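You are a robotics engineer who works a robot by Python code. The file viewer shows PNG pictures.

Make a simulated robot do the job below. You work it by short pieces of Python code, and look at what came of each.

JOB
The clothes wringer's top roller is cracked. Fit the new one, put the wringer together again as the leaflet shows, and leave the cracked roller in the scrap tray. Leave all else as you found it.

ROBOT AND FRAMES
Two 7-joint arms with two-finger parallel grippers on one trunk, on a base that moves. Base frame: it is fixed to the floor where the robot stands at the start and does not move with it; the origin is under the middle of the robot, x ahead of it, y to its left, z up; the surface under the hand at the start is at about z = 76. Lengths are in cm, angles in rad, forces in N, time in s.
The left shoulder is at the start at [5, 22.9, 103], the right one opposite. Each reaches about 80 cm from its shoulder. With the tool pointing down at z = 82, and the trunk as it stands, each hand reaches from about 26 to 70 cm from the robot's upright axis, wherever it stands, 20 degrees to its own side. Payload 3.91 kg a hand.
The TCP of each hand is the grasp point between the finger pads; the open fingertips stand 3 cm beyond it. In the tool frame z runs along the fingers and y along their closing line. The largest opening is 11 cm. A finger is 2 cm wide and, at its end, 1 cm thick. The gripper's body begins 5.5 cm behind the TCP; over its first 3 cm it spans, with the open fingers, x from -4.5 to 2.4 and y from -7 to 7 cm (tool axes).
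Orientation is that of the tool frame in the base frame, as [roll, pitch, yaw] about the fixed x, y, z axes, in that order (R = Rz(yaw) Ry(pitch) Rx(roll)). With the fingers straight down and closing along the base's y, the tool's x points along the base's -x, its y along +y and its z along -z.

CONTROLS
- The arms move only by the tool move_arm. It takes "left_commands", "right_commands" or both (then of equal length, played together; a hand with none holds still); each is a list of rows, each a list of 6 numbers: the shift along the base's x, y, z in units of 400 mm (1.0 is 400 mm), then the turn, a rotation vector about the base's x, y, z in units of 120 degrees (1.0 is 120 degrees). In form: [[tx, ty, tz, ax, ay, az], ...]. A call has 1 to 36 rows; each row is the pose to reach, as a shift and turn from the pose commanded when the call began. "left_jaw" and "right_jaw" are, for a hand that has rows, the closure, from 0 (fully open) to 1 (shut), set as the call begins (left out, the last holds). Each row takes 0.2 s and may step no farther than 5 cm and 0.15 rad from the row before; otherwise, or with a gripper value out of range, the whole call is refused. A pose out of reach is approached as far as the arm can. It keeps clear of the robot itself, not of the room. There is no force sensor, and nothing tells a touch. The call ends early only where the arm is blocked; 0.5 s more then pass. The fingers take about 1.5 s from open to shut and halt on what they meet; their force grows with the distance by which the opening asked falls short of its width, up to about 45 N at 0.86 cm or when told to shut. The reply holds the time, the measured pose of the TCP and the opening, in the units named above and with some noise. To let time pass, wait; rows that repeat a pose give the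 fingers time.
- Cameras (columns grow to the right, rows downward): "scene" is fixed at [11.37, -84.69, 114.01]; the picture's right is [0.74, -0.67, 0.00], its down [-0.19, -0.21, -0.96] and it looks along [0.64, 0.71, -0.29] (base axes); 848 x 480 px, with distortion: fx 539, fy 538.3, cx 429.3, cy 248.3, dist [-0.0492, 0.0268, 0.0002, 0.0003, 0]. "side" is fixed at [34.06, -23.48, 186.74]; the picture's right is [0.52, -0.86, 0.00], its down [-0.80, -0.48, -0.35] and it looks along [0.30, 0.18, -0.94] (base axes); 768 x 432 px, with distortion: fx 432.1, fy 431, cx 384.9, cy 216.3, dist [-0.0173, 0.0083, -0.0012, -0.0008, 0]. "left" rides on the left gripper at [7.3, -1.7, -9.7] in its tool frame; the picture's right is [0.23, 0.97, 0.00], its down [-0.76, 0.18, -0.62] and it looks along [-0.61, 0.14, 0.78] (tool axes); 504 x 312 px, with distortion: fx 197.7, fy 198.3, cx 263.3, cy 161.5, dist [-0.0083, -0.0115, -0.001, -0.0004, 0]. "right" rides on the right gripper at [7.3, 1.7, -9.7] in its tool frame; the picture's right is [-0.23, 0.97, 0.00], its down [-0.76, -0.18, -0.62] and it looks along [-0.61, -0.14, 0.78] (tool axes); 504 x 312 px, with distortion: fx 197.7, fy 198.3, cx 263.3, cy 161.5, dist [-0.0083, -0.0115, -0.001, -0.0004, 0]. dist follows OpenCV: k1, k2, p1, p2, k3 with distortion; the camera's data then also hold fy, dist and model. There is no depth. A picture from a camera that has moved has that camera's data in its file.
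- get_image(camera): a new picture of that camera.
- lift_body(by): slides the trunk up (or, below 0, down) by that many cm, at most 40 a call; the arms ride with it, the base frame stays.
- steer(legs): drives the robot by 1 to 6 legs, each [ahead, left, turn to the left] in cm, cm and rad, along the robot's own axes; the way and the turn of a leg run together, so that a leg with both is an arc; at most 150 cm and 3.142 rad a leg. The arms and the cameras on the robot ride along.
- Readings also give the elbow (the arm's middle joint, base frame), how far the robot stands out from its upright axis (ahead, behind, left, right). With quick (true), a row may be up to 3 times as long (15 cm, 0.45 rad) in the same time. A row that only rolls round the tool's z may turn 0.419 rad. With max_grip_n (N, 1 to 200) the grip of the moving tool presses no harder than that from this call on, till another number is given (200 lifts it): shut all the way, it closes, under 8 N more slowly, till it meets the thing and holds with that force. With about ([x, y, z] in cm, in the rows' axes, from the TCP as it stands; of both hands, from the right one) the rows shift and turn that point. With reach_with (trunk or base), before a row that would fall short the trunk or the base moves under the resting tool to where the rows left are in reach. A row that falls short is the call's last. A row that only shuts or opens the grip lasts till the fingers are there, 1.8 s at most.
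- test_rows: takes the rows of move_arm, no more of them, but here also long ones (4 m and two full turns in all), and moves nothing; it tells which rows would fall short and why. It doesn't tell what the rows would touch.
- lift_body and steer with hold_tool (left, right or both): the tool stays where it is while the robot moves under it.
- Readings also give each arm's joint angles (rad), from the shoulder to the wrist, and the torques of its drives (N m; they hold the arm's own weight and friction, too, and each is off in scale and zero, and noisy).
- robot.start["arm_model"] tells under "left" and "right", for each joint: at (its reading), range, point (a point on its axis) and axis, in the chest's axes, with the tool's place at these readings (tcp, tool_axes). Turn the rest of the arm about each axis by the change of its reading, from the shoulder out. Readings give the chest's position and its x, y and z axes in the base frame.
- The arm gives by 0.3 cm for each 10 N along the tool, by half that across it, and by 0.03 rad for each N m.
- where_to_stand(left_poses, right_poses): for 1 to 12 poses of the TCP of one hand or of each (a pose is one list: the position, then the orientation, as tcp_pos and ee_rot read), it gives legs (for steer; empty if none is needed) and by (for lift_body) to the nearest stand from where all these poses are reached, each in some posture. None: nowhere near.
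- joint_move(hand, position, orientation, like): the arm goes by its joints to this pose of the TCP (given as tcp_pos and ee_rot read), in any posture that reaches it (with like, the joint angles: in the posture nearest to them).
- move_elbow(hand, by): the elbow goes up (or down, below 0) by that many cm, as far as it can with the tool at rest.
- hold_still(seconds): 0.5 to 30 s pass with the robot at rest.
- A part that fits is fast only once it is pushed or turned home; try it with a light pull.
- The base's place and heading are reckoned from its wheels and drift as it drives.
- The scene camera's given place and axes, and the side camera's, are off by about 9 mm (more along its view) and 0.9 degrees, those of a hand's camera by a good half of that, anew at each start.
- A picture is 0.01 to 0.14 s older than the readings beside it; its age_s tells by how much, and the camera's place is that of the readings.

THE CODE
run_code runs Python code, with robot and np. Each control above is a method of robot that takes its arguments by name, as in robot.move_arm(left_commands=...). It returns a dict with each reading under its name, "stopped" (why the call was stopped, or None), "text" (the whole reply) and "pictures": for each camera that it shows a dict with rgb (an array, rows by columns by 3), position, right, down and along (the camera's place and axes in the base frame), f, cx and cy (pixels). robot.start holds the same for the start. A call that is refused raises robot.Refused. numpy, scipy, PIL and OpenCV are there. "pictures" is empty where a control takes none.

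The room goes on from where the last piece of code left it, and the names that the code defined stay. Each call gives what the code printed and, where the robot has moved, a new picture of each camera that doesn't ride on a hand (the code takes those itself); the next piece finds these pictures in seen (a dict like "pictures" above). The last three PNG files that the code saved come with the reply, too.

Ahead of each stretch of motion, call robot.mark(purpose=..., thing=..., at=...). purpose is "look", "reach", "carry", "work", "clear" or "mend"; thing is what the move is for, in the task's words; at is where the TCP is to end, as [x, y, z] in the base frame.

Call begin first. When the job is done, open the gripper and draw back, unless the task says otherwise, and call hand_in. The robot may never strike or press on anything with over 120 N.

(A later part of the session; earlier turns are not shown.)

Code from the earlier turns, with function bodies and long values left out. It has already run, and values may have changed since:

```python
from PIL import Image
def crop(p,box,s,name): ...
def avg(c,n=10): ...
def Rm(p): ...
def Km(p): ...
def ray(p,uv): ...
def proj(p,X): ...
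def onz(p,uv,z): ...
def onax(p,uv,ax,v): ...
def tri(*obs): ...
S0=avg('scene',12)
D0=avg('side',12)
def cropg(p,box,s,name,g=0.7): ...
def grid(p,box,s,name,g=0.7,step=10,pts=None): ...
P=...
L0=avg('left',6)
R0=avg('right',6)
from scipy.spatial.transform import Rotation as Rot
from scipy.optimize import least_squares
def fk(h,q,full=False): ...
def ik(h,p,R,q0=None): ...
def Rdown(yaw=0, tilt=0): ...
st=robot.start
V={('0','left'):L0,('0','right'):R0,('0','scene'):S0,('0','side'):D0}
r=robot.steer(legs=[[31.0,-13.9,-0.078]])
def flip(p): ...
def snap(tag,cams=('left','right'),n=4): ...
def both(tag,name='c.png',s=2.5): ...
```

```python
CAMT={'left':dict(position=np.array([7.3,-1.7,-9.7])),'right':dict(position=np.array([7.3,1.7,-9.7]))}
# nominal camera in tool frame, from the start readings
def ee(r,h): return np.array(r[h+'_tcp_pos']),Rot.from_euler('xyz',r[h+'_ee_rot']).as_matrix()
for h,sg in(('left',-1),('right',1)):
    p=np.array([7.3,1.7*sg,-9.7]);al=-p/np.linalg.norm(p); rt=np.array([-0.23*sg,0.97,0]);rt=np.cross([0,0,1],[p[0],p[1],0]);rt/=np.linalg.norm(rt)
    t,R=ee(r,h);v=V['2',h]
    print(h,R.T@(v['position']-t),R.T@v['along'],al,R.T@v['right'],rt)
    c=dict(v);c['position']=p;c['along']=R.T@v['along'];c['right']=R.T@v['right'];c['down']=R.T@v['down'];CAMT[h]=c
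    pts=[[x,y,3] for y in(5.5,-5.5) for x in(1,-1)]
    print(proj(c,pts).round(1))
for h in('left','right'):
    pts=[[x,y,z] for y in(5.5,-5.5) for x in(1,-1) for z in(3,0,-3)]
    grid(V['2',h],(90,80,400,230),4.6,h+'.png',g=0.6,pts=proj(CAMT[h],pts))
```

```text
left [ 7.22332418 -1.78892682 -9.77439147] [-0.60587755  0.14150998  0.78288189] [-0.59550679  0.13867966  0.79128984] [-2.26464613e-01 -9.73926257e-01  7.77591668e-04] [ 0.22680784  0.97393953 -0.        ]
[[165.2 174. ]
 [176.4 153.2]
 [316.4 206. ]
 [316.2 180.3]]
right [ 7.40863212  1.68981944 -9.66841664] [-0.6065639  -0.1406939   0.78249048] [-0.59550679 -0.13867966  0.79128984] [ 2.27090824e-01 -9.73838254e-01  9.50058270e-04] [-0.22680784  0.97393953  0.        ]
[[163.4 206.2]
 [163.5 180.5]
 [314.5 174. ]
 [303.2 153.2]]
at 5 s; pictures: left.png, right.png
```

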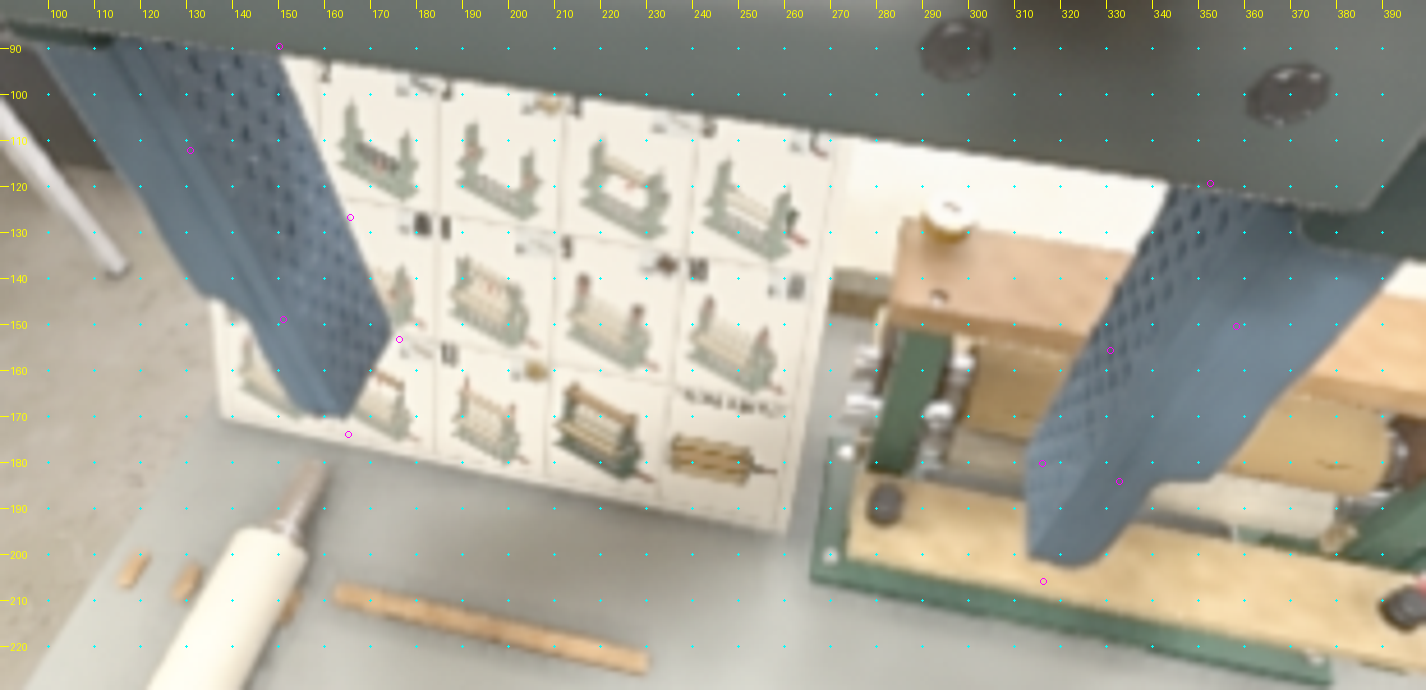

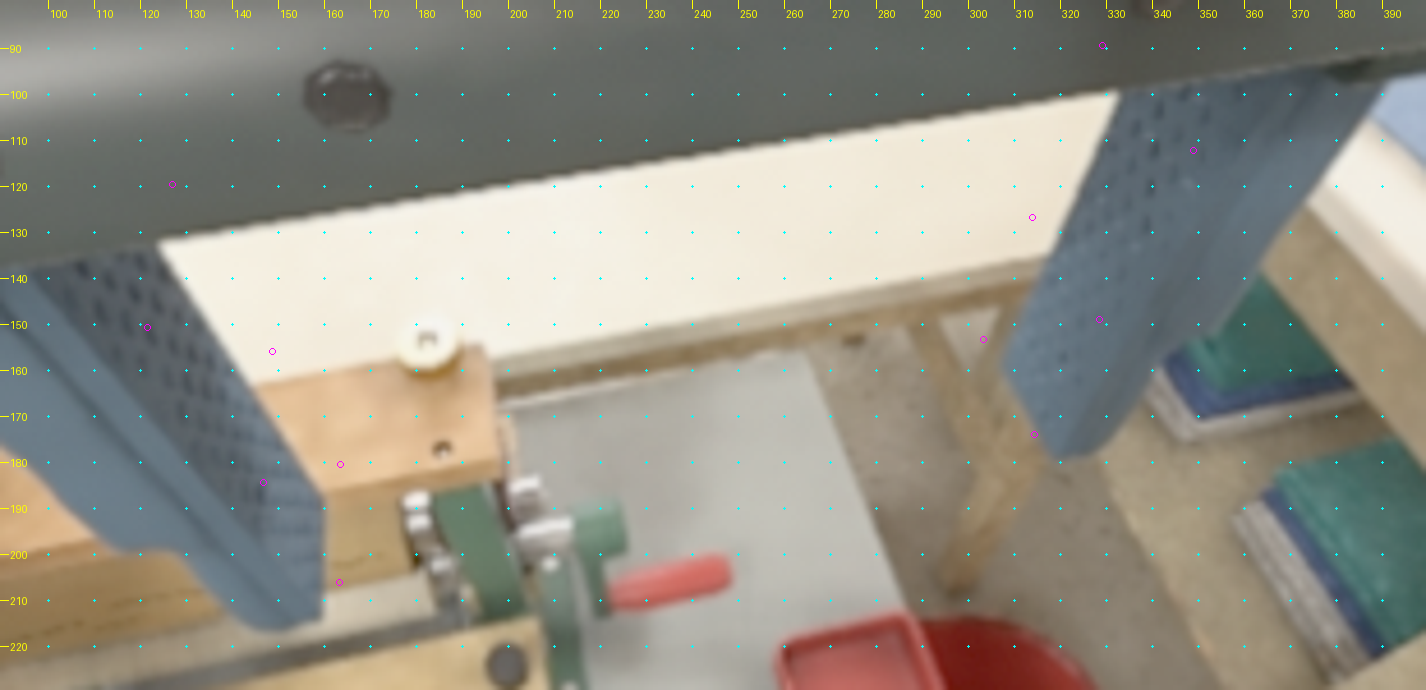

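```python
OBS=[]  # (viewkey, name, uv, sigma)
def add(vk,d,s=0.7):
    for k,uv in d.items(): OBS.append((vk,k,np.array(uv,float),s))
for k,(a,b) in P.items():
    if k in('crank','shaftR','rolN','rolF'): continue
    add(('0','scene'),{k:a},1.0);add(('0','side'),{k:b},1.0)
add(('0','side'),{'holeL':(439.8,122),'screwFL':(420.5,173),'screwFR':(513.8,228.5)})
add(('0','scene'),{'screwFL':(438.5,260.5),'screwFR':(541.8,302.5)})
add(('2','left'),{'nutL_top':(296.2,124.3),'nutR_top':(427.8,146),'holeL':(293.6,144),'holeR':(429.4,166.8),'barFL_top':(283,146.2),'barFR_top':(441.5,171.5),'knobL':(282,188),'knobR':(397,210.5),'boardFL':(273.8,200.3),'boardFR':(402.7,223.8),'screwFL':(270,200.3),'screwFR':(375.7,222.8),'railN_r':(212.5,296.5),'railF_r':(230.7,223.3),'tblFL':(48.5,304.5),'baseFL':(265.7,206),'baseFR':(378.8,229)})
add(('2','right'),{'nutL_top':(24.3,182.5),'nutR_top':(182.5,153.2),'holeL':(22,209),'holeR':(185.8,177),'barFL_top':(8.3,216),'barFR_top':(198.3,179),'barBR_top':(194.5,154.2),'knobL':(65.3,253.5),'knobR':(200,223.3),'boardFL':(59,270.3),'boardFR':(209.7,237),'screwFR':(213.5,230),'baseFR':(218.3,236),'tblBR':(265.3,156)})
TOBS={'left':[((1,1),(165,170.3)),((-1,1),(175,152)),((1,-1),(312.8,200.3)),((-1,-1),(312.3,178.5))],
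'right':[((1,1),(159.8,214.3)),((-1,1),(160,187.5)),((1,-1),(319,179)),((-1,-1),(307.3,160))]}
SOBS={'left':[(95.1,65.1),(147.1,71.5),(297.2,90.3),(369.6,99.9)],'right':[(77.5,113.1),(164.8,100.1),(343.5,75.9),(401.9,67.9)]}
for h,sg in(('left',-1),('right',1)):
    al=np.array([-0.6062,-0.1412*sg,0.7827]);al/=np.linalg.norm(al)
    rt=np.array([0.2268*sg,-0.97394,0]);rt-=al*(rt@al);rt/=np.linalg.norm(rt)
    CAMT[h].update(position=np.array([7.3,1.7*sg,-9.7]),along=al,right=rt,down=np.cross(al,rt))
CAL={c:np.zeros(6) for c in('left','right','scene','side')}
def cor(p,c=None,x=None):
    x=CAL[c or p['cam']] if x is None else x
    R=Rm(p);R=Rot.from_matrix(R).as_matrix();R2=Rot.from_rotvec(x[3:]).as_matrix()@R
    q=dict(p);q['position']=p['position']+R.T@x[:3];q['right'],q['down'],q['along']=R2;return q
V['0','scene']['cam']='scene';V['0','side']['cam']='side'
def C(tag,c): return cor(V[tag,c])
PT={}
def BA(verbose=True):
    from collections import Counter
    cnt=Counter(o[1] for o in OBS);names=[n for n in cnt if cnt[n]>1]
    obs=[o for o in OBS if o[1] in names]
    vks=sorted({o[0] for o in obs});hv=[v for v in vks if v[1] in('left','right')]
    X0=[PT[n] if n in PT else tri(*[(cor(V[o[0]]),o[2]) for o in obs if o[1]==n])[0] for n in names]
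    cams=list(CAL)
    x0=np.r_[np.concatenate([CAL[c] for c in cams]),[0.9,3,2.4,-5.8,3,5.5],np.zeros(6*len(hv)),np.ravel(X0)]
    byv={v:[o for o in obs if o[0]==v] for v in vks}
    def f(x,det=False):
        cal={c:x[6*i:6*i+6] for i,c in enumerate(cams)};w,zt,xs,zs,y1,y2=x[24:30]
        dv=x[30:30+6*len(hv)].reshape(-1,6);X=dict(zip(names,x[30+6*len(hv):].reshape(-1,3)))
        res=[];D=[]
        for v in vks:
            xx=cal[v[1]]+(dv[hv.index(v)] if v in hv else 0)
            p=cor(V[v],x=xx);os_=byv[v]
            e=proj(p,[X[o[1]] for o in os_])-np.array([o[2] for o in os_])
            res.append((e/np.array([o[3] for o in os_])[:,None]).ravel());D+=[(v,o[1],ee_.round(1)) for o,ee_ in zip(os_,e)]
        for h in('left','right'):
            p=cor(CAMT[h],x=cal[h])
            e=proj(p,[[a*w,b*5.5,zt] for (a,b),_ in TOBS[h]])-np.array([u for _,u in TOBS[h]]);res.append(e.ravel()/0.8);D.append((h,'tips',e.round(1).ravel()))
            e=proj(p,[[xs,y,zs] for y in(y2,y1,-y1,-y2)])-np.array(SOBS[h]);res.append(e.ravel()/0.8);D.append((h,'screws',e.round(1).ravel()))
            res.append(cal[h]/np.r_[[.35,.35,.5],[.007]*3])
        for c in('scene','side'): res.append(cal[c]/np.r_[[1,1,1.2],[.014]*3])
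        res.append([(w-.9)/.2,(zt-3)/.1,(xs-2.4)/.3,(zs+6)/1])
        res.append((dv/np.r_[[.04]*3,[.0015]*3]).ravel())
        if det: return D,cal,X,x[24:30]
        return np.concatenate(res)
    s=least_squares(f,x0,loss='soft_l1',f_scale=1.5,x_scale='jac')
    D,cal,X,g=f(s.x,True);CAL.update(cal);PT.update(X)
    if verbose:
        print('cost',s.cost,'n',len(s.fun),'grip',g.round(2))
        for c in cal: print(c,cal[c][:3].round(2),np.degrees(cal[c][3:]).round(2))
        for d in D:
            if np.abs(d[2]).max()>1.5: print(d)
        for n in X: print(n,X[n].round(2))
BA()
```

```text
cost 24.189474153086067 n 208 grip [ 0.91  3.    2.27 -6.29  2.46  4.49]
left [ 0.15  0.16 -0.26] [ 0.12 -0.11 -0.35]
right [ 0.   -0.33  0.71] [-0.18  0.23  0.04]
scene [-0.34  0.54 -2.01] [0.08 0.49 0.54]
side [-0.23 -0.08 -0.07] [-0.2   0.08 -1.04]
nutL_top [ 91.63  -6.19 103.18]
nutR_top [ 89.69 -32.   103.08]
barFL_top [ 87.03  -3.83 101.45]
barFR_top [ 84.79 -33.62 101.52]
barBR_top [ 90.29 -33.88 101.5 ]
holeR [ 85.67 -31.68 101.58]
baseFL [84.37 -2.94 76.37]
baseFR [ 81.98 -34.35  76.46]
knobL [83.59 -5.64 89.88]
knobR [ 81.59 -31.36  89.93]
boardFL [81.32 -3.9  88.15]
boardFR [ 79.05 -32.69  88.16]
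railN_r [60.81  7.81 76.92]
railF_r [77.67  6.59 76.72]
tblFL [52.81 45.43 75.95]
tblBR [103.07 -55.9   75.89]
holeL [ 87.62  -5.88 101.64]
screwFL [85.55 -3.97 77.51]
screwFR [ 83.35 -33.44  77.51]
at 5 s; pictures: none, as the robot has not moved
```

```python
def tool_from_pic(p,h):
    Rc=Rot.from_matrix(Rm(p)).as_matrix(); Rt=Rm(CAMT[h]); R=Rc.T@Rt
    return p['position']-R@CAMT[h]['position'],R
def meas(h,n=6):
    ts=[];Rs=[]
    for i in range(n):
        t,R=tool_from_pic(flip(robot.get_image(camera=h)['pictures'][h]),h);ts.append(t);Rs.append(R)
    return np.mean(ts,0),Rot.from_matrix(Rs).mean().as_matrix(),np.std(ts,0),np.std((Rot.from_matrix(Rs)*Rot.from_matrix(Rs).mean().inv()).as_rotvec(),0)
def yawof(R):
    return (Rot.from_matrix(R@np.diag([-1.,1,-1]))).as_euler('xyz')
for h in('left','right'):
    t,R,s,sr=meas(h,12);print(h,t.round(2),yawof(R).round(4),s.round(3),sr.round(4),ee(r,h)[0],yawof(ee(r,h)[1]).round(4))
def chest(r): return np.array(r['chest position']),np.array(r['chest axes']).T
cp,cR=chest(r)
for h,n in(('left','nutL_top'),('right','nutR_top')):
    q,e=ik(h,cR.T@(PT[n]+[0,0,2]-cp),cR.T@Rdown(-0.08),r[h+'_joint angles']);print(h,q.round(2),e)
```

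```text
left [ 67.8    2.61 123.01] [-0.0009 -0.0006 -0.0789] [0. 0. 0.] [0. 0. 0.] [ 67.73   2.7  122.94] [-0.0016 -0.001  -0.0786]
right [ 72.66 -37.38 121.55] [ 0.0003 -0.0015 -0.0799] [0. 0. 0.] [0. 0. 0.] [ 72.76 -37.38 121.58] [-0.0006 -0.001  -0.0796]
left [ 1.76  0.27 -1.68  0.89  1.75 -1.64  0.61] 6.765601013192e-05
right [ 1.72  0.23 -1.59  0.85 -1.47  1.68 -2.52] 5.157096683629108e-05
at 5 s; pictures: none, as the robot has not moved
```

```python
DN=np.diag([-1.,1,-1])
def RR(e): return Rot.from_euler('xyz',e).as_matrix()@DN
CMD={}
for h in('left','right'):
    t,R,_,_=meas(h,1);t2,R2=ee(r,h);CMD[h]=np.r_[(t+t2)/2,(yawof(R)+yawof(R2))/2]
LAST=r
def P6(w):
    w=np.array(w,float)
    return np.r_[w[:3],0,0,w[3]] if len(w)==4 else w
def path(h,wps,v=3.5,w=0.14,n=None,rnd=0):
    pts=np.array([CMD[h]]+[P6(x) for x in wps])
    seg=np.array([max(np.linalg.norm((b-a)[:3])/v,np.linalg.norm((b-a)[3:])/w,1e-6) for a,b in zip(pts[:-1],pts[1:])])
    s=np.r_[0,np.cumsum(seg)]
    need=max(1,int(np.ceil(s[-1]+1.0))) if s[-1]>1e-3 else 1
    if n is None: return need
    if n<=2: u=np.arange(1,n+1)/n
    else:
        st=np.ones(n);st[0]=st[-1]=0.5;u=np.cumsum(st)/st.sum()
    return np.array([[np.interp(x*s[-1],s,pts[:,k]) for k in range(6)] for x in u])
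def torows(h,poses):
    R0=RR(CMD[h][3:]);rows=[];prev=np.zeros(3)
    for p in poses:
        rv=Rot.from_matrix(RR(p[3:])@R0.T).as_rotvec();a=np.linalg.norm(rv)
        if a>1e-6:
            c=[rv*(a+2*np.pi*k)/a for k in(-1,0,1)];rv=min(c,key=lambda x:np.linalg.norm(x-prev))
        prev=rv;rows.append([float(x) for x in np.r_[(p[:3]-CMD[h][:3])/40,rv/(2*np.pi/3)]])
    return rows
def jaw(wd): return float(np.clip(1-wd/11,0,1))
LOG=[]
def show(r):
    for h in('left','right'):
        t,R=ee(r,h);e=yawof(R);de=Rot.from_matrix(R@RR(CMD[h][3:]).T).as_rotvec()
        print(f"{h[0].upper()} cmd",CMD[h].round(2),'err',(t-CMD[h][:3]).round(2),de.round(3),'w',r[h+'_width'],'q',np.round(r[h+'_joint angles'],2).tolist(),'tq',r[h+'_joint torques'])
    print('t',r['time'],'chest',r['chest position'],'stopped',r['stopped'])
def play(poses,jaws={},quiet=False,**kw):
    global LAST
    n=len(next(iter(poses.values())));first=True
    k=int(np.ceil(n/36));cuts=np.linspace(0,n,k+1).round().astype(int)
    for a,b in zip(cuts[:-1],cuts[1:]):
        args=dict(kw)
        for h in poses:
            args[h+'_commands']=torows(h,poses[h][a:b])
            if first and jaws.get(h) is not None: args[h+'_jaw']=jaw(jaws[h])
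        r=robot.move_arm(**args);first=False;LAST=r
        for h in poses: CMD[h]=np.array(poses[h][b-1])
        LOG.append(({h:CMD[h].copy() for h in CMD},{k:v for k,v in r.items() if k!='pictures'}))
        if r['stopped']: print('STOPPED',r['text']);break
    if not quiet: show(r)
    return r
def go(L=None,R=None,lw=None,rw=None,v=3.5,w=0.14,nmin=1,hold=0,test=False,**kw):
    W={h:x for h,x in(('left',L),('right',R)) if x is not None}
    if lw is not None and L is None: W['left']=[CMD['left']]
    if rw is not None and R is None: W['right']=[CMD['right']]
    n=max([path(h,W[h],v,w) for h in W]+[nmin])
    poses={h:path(h,W[h],v,w,n) for h in W}
    if hold: poses={h:np.vstack([p]+[p[-1:]]*hold) for h,p in poses.items()}
    if test:
        idx=np.unique(np.linspace(0,n-1,min(n,36)).round().astype(int))
        print(n,robot.test_rows(**{h+'_commands':torows(h,poses[h][idx]) for h in poses})['text']);return
    return play(poses,{'left':lw,'right':rw},**kw)
nL=PT['nutL_top'].copy();nR=PT['nutR_top'].copy()
A=dict(L=[[nL[0]-2,nL[1]+1,111,-0.9]],R=[[nR[0]-2,nR[1]-1,111,-0.9]])
go(**A,test=True)
robot.mark(purpose='reach',thing='thumb nuts',at=[float(nR[0]),float(nR[1]),105])
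r=go(**A,lw=5.5,rw=5.5)
snap('3',('left','right','scene','side'));both('3')
```

```text
9 every row is in reach
L cmd [ 89.63  -5.19 111.     0.     0.    -0.9 ] err [ 0.14  0.05 -0.05] [ 0.003  0.001 -0.004] w 5.45 q [1.86, 0.32, -1.66, 0.96, 1.79, -1.74, -0.18] tq [15.1, -0.97, 5.05, -2.01, -0.01, 0.01, -0.04]
R cmd [ 87.69 -33.   111.     0.     0.    -0.9 ] err [-0.08 -0.18 -0.08] [ 0.005 -0.002 -0.002] w 5.48 q [1.91, 0.29, -1.76, 0.94, -1.25, 1.68, -1.68] tq [15.5, 0.45, 6.34, -2.16, 0.17, 0.01, 0.01]
t 7.2 chest [30.27, -15.05, 116.26] stopped None
at 7 s; pictures: scene, side, c.png
```

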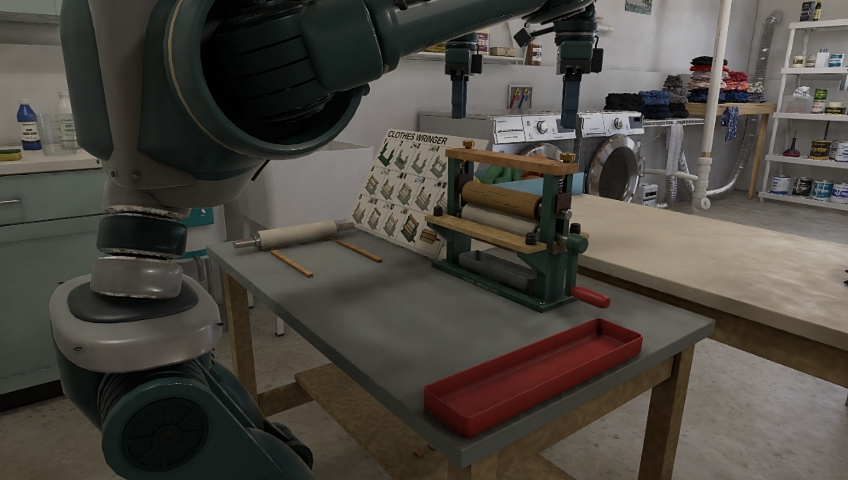

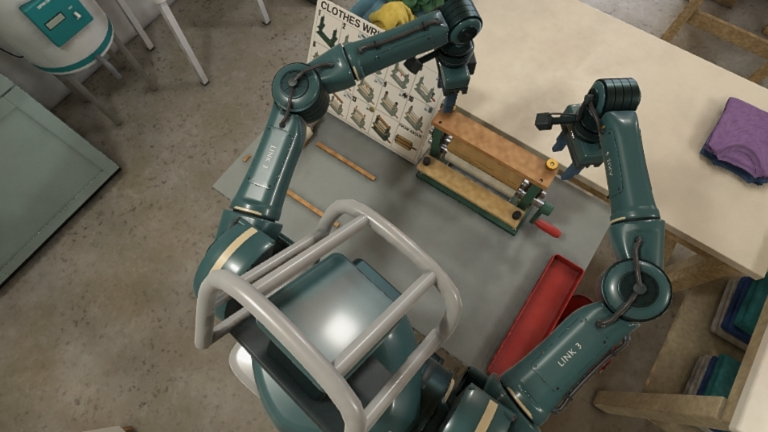

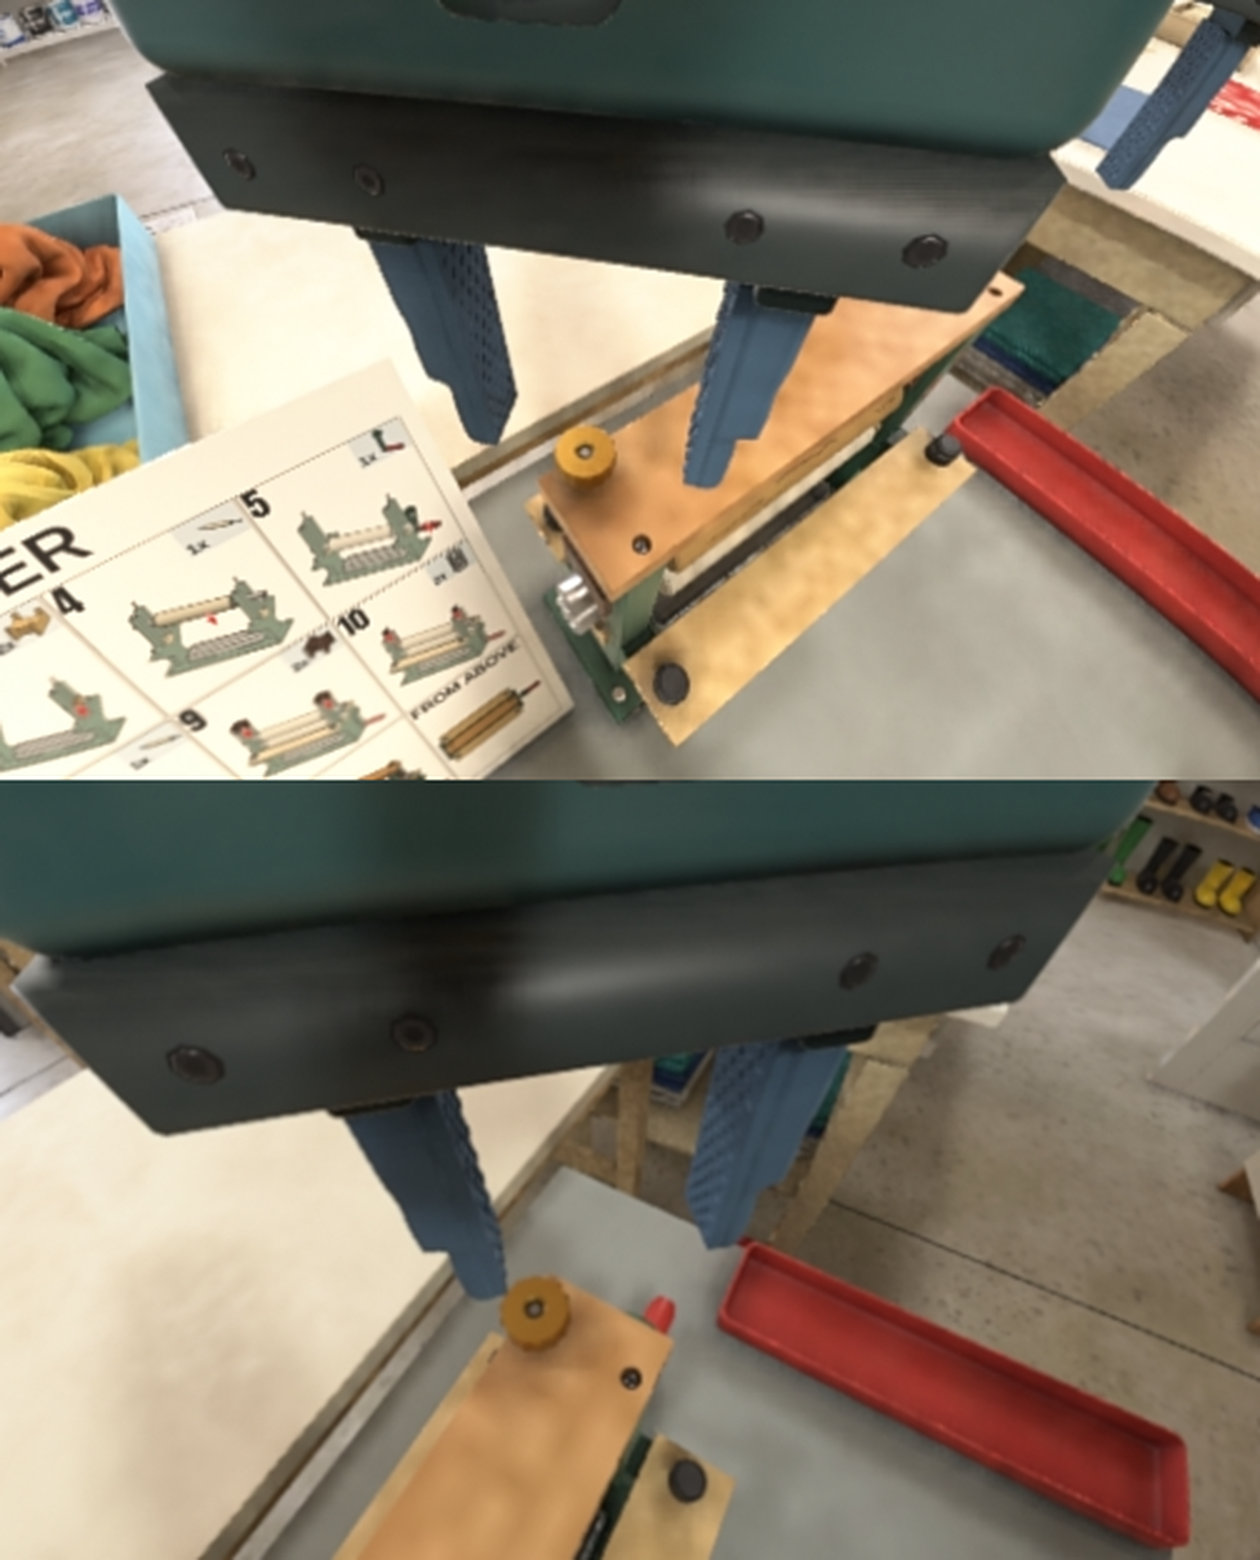

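```python
def gp(tag,c,box,s,name,g=1.0,step=10,extra=None):
    p=C(tag,c);X=list(PT.values())+([] if extra is None else list(extra));X=[x for x in X if (np.array(x)-p['position'])@p['along']>3]
    grid(p,box,s,name,g=g,step=step,pts=proj(p,X))
gp('3','left',(200,100,420,305),6,'a.png')
gp('3','right',(170,140,320,300),8,'b.png')
cropg(V['3','left'],(40,160,230,312),7,'c.png',g=1.3)
```

```text
at 7 s; pictures: a.png, b.png, c.png
```

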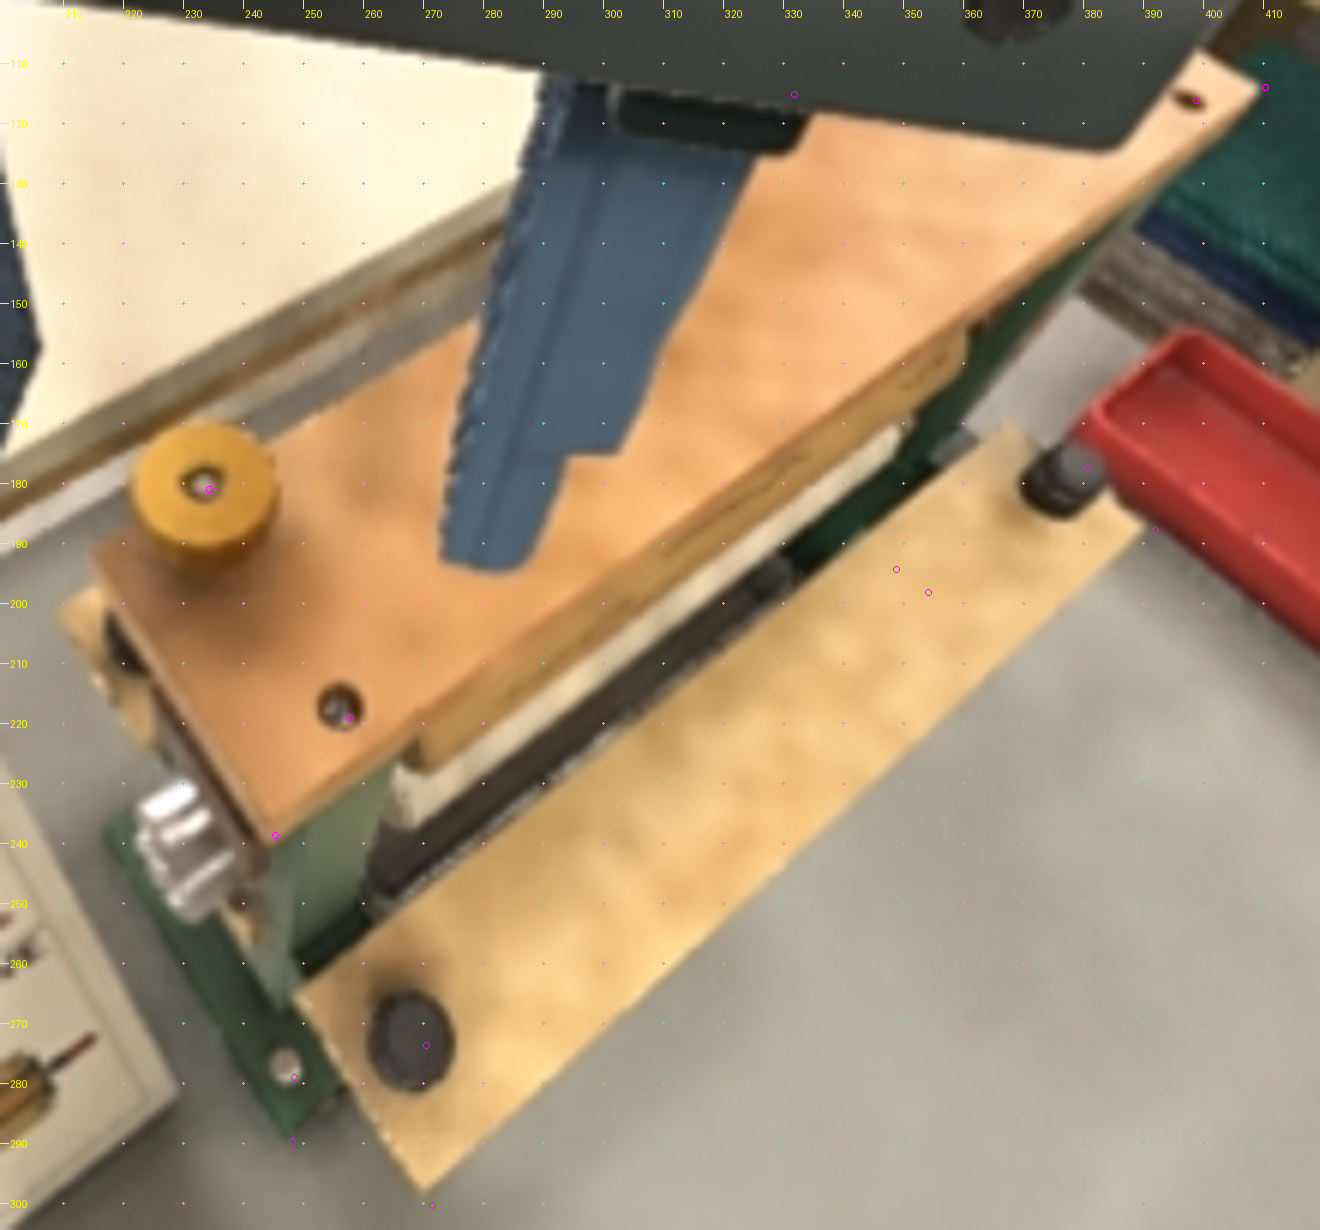

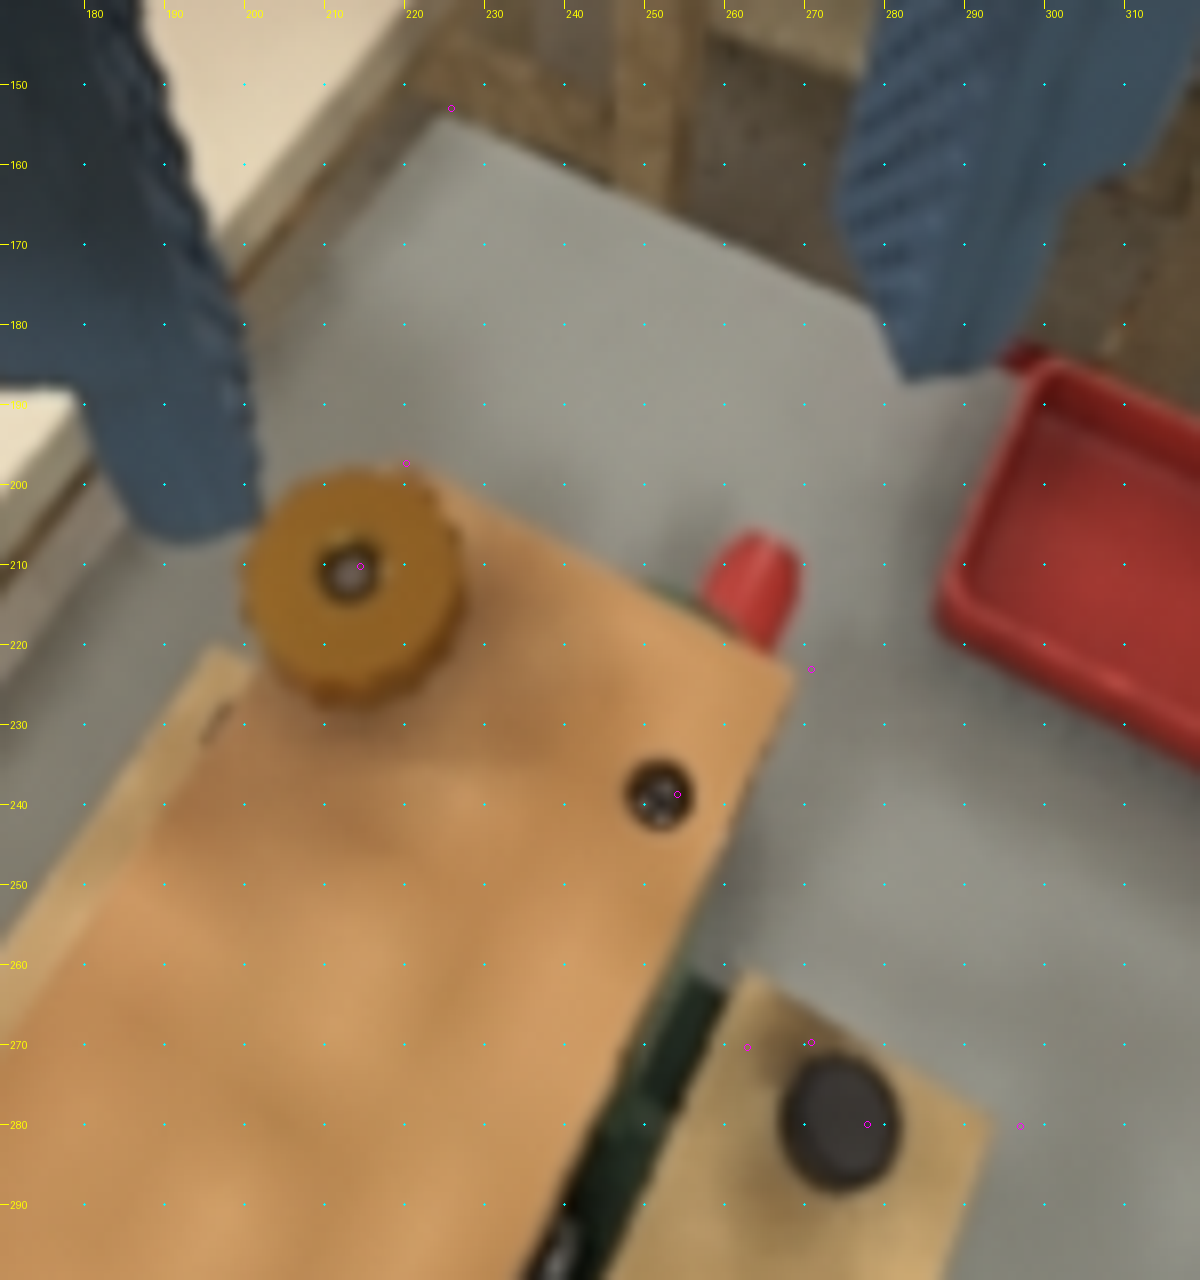

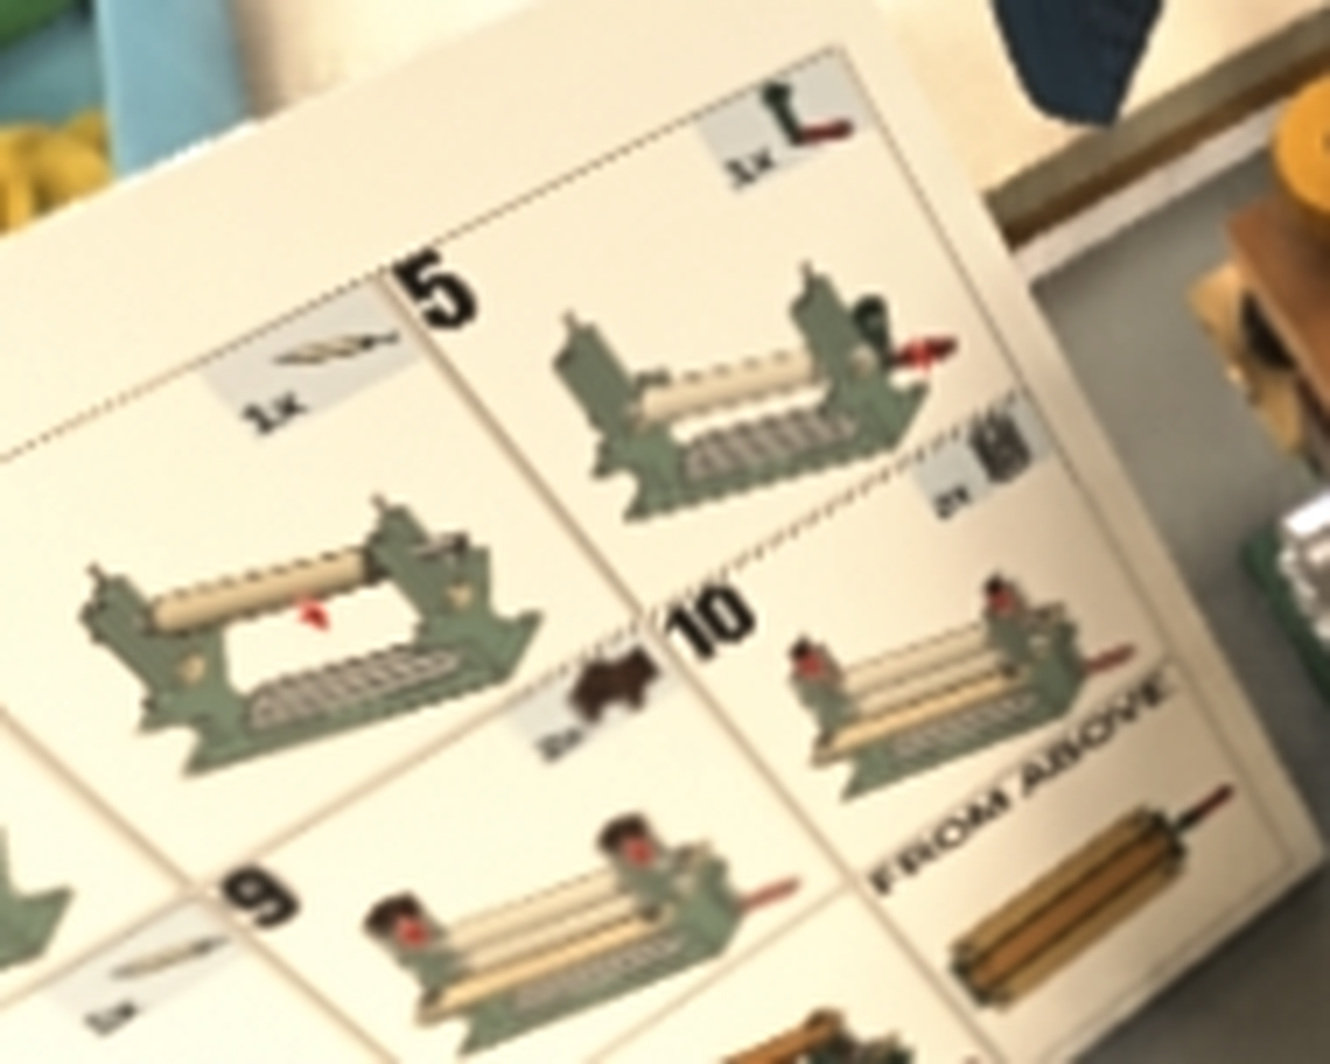

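```python
add(('3','left'),{'nutL_top':(233.4,179.9),'holeL':(256.2,217.2),'barFL_top':(244.7,236.7),'holeR':(397.5,116.2),'barFR_top':(409.7,114),'boardFL':(270.2,298.3),'screwFL':(247.2,277.2),'boardFR':(390.2,187.3),'barBL_top':(214.7,191.2)},0.5)
add(('3','right'),{'nutR_top':(213.2,210.8),'holeR':(252,238.7),'barFR_top':(268.7,223.3),'boardFR':(294,279.3),'tblBR':(224.7,153.3)},0.5)
add(('2','left'),{'barBL_top':(286,126.7)})
BA()
nL=PT['nutL_top'].copy();nR=PT['nutR_top'].copy()
r=go(L=[[nL[0],nL[1],107.5,-3.45]],R=[[nR[0],nR[1],107.5,-3.45]],w=0.145)
snap('4',('left','right','scene','side'))
gp('4','left',(130,110,400,312),5,'a.png')
gp('4','right',(100,110,370,312),5,'b.png')
```

```text
cost 28.50776254430275 n 250 grip [ 0.91  3.    2.24 -6.25  2.49  4.53]
left [ 0.18  0.18 -0.26] [ 0.06  0.02 -0.31]
right [-0.03 -0.31  0.72] [-0.34  0.09  0.  ]
scene [-0.32  0.82 -2.35] [0.04 0.43 0.61]
side [-0.23 -0.03 -0.21] [-0.26  0.06 -1.01]
(('2', 'left'), 'boardFL', array([ 0.3, -1.6]))
nutL_top [ 91.84  -6.18 103.06]
nutR_top [ 89.82 -32.03 102.96]
barFL_top [ 87.21  -3.86 101.35]
barFR_top [ 84.95 -33.66 101.4 ]
barBR_top [ 90.52 -33.96 101.35]
holeR [ 85.86 -31.73 101.41]
baseFL [84.6  -2.88 76.07]
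baseFR [ 82.22 -34.44  76.16]
knobL [83.82 -5.61 89.65]
knobR [ 81.79 -31.43  89.72]
boardFL [81.57 -3.89 87.92]
boardFR [ 79.36 -32.78  87.85]
railN_r [60.9   7.89 76.62]
railF_r [77.86  6.68 76.42]
tblFL [52.82 45.66 75.68]
tblBR [103.42 -56.12  75.62]
holeL [ 87.85  -5.87 101.51]
screwFL [85.92 -3.92 77.18]
screwFR [ 83.59 -33.52  77.22]
barBL_top [ 92.86  -4.34 101.23]
L cmd [ 91.84  -6.18 107.5    0.     0.    -3.45] err [ 0.17  0.13 -0.02] [-0.003  0.003  0.002] w 5.45 q [1.75, 0.25, -1.58, 0.83, 1.68, -1.71, -2.78] tq [16.56, -0.57, 4.37, -0.93, 0.03, 0.07, 0.05]
R cmd [ 89.82 -32.03 107.5    0.     0.    -3.45] err [-0.02 -0.04 -0.07] [-0.001  0.     0.001] w 5.48 q [1.9, 0.18, -1.99, 0.81, -1.09, 1.56, 0.78] tq [16.25, 0.83, 5.12, -4.12, 0.08, 0.08, -0.05]
t 11.6 chest [30.17, -15.09, 116.62] stopped None
at 12 s; pictures: scene, side, a.png, b.png
```

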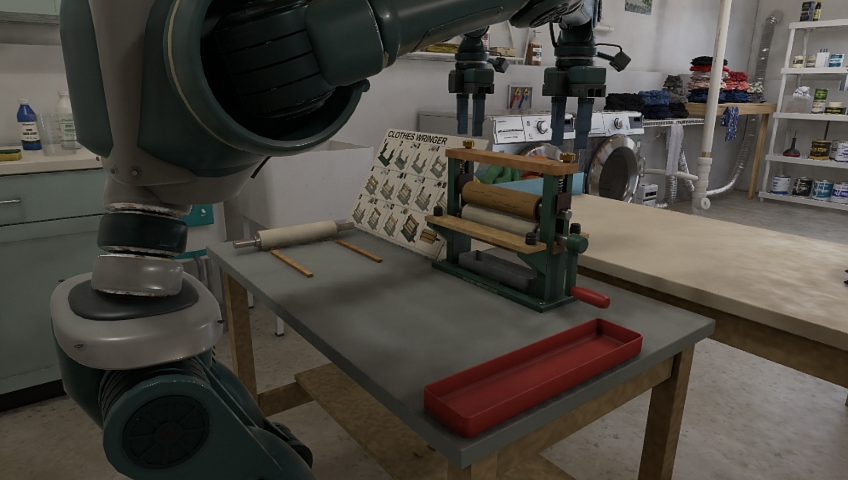

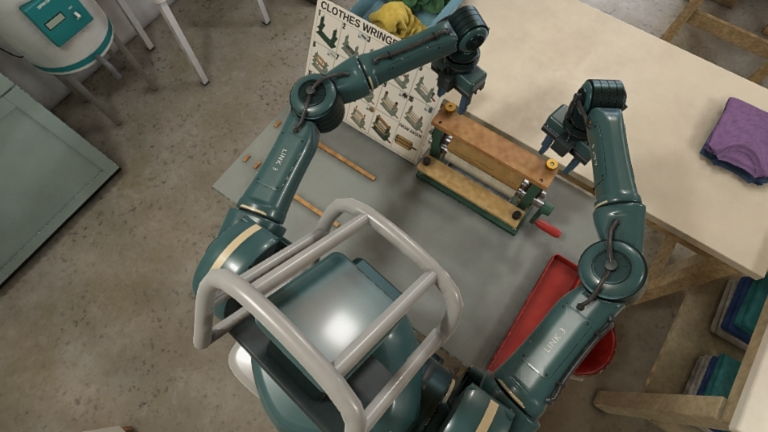

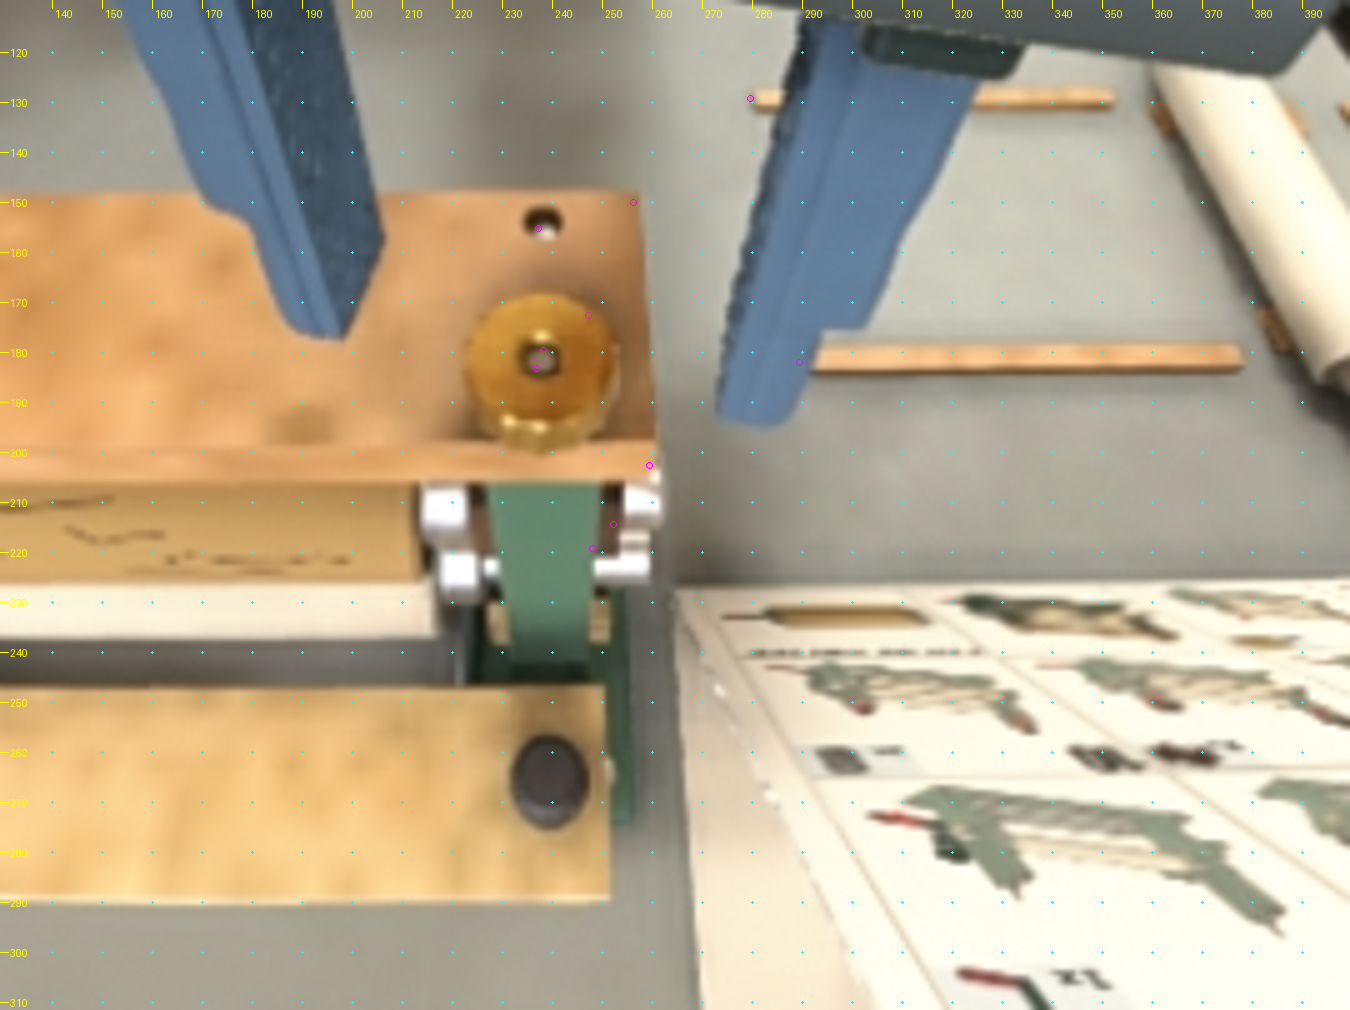

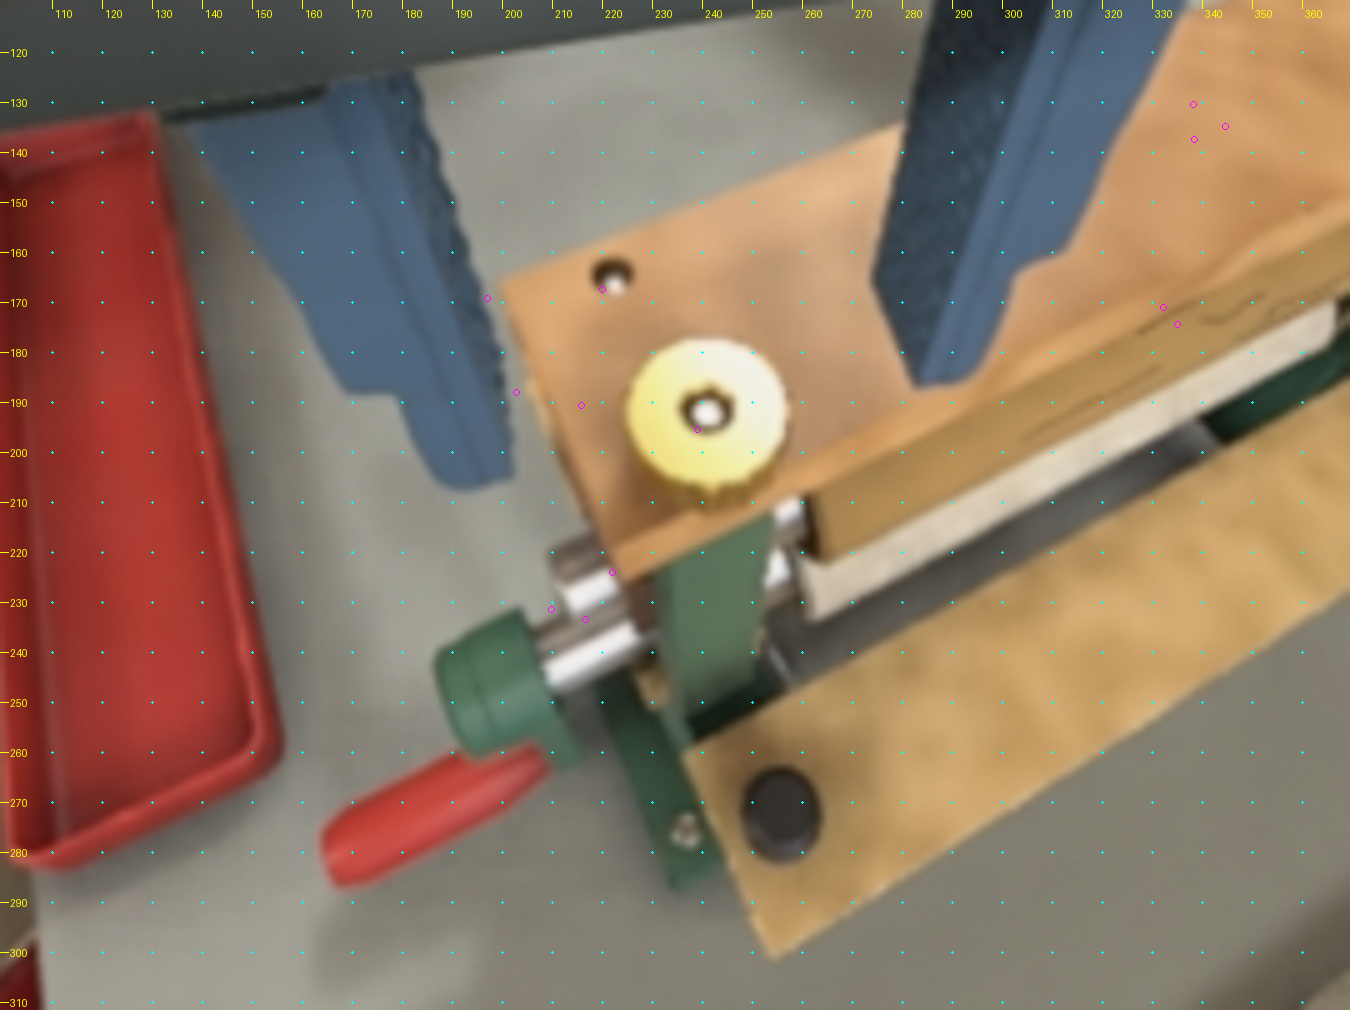

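```python
add(('4','left'),{'nutL_top':(237.5,181.2),'holeL':(238.2,154),'barFL_top':(257.2,147.5),'barBL_top':(261,197.5)},0.5)
add(('4','right'),{'nutR_top':(241,191.8),'holeR':(222,164.5),'barFR_top':(199.7,165.7),'barBR_top':(222.3,219.5)},0.5)
BA()
for tag in '34':
  for h,n in(('left','nutL_top'),('right','nutR_top')):
    t,R=tool_from_pic(V[tag,h],h);print(tag,h,t.round(2),yawof(R).round(3))
grid(V['4','scene'],(440,90,610,230),8,'a.png',pts=proj(C('4','scene'),[PT['nutL_top'],PT['nutR_top']]))
```

```text
cost 34.4437761817549 n 278 grip [ 0.91  3.    2.29 -6.28  2.49  4.53]
left [ 0.17  0.22 -0.31] [-0.1   0.   -0.25]
right [ 0.   -0.28  0.67] [-0.4   0.26 -0.02]
scene [-0.33  0.7  -1.92] [-0.05  0.43  0.69]
side [-0.27 -0.02  0.05] [-0.34  0.02 -0.95]
(('2', 'left'), 'boardFL', array([ 0.4, -1.7]))
nutL_top [ 91.76  -6.13 103.25]
nutR_top [ 89.76 -31.88 103.16]
barFL_top [ 87.13  -3.81 101.64]
barFR_top [ 84.93 -33.45 101.66]
barBR_top [ 90.36 -33.89 101.63]
holeR [ 85.83 -31.59 101.62]
baseFL [84.61 -2.85 76.42]
baseFR [ 82.26 -34.28  76.49]
knobL [83.78 -5.57 89.94]
knobR [ 81.8  -31.29  89.98]
boardFL [81.57 -3.88 88.22]
boardFR [ 79.41 -32.66  88.11]
railN_r [61.    7.85 76.92]
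railF_r [77.88  6.66 76.75]
tblFL [52.93 45.41 75.99]
tblBR [103.4  -55.83  75.95]
holeL [ 87.81  -5.81 101.7 ]
screwFL [85.91 -3.93 77.54]
screwFR [ 83.62 -33.36  77.55]
barBL_top [ 92.62  -4.23 101.72]
3 left [ 89.73  -5.14 111.06] [-0.     0.002 -0.904]
3 right [ 87.59 -33.03 110.79] [ 0.006  0.    -0.903]
4 left [ 91.92  -6.1  107.58] [ 3.000e-03 -1.000e-03  2.836e+00]
4 right [ 89.75 -31.84 107.39] [ 2.000e-03 -1.000e-03  2.834e+00]
at 12 s; pictures: a.png
```

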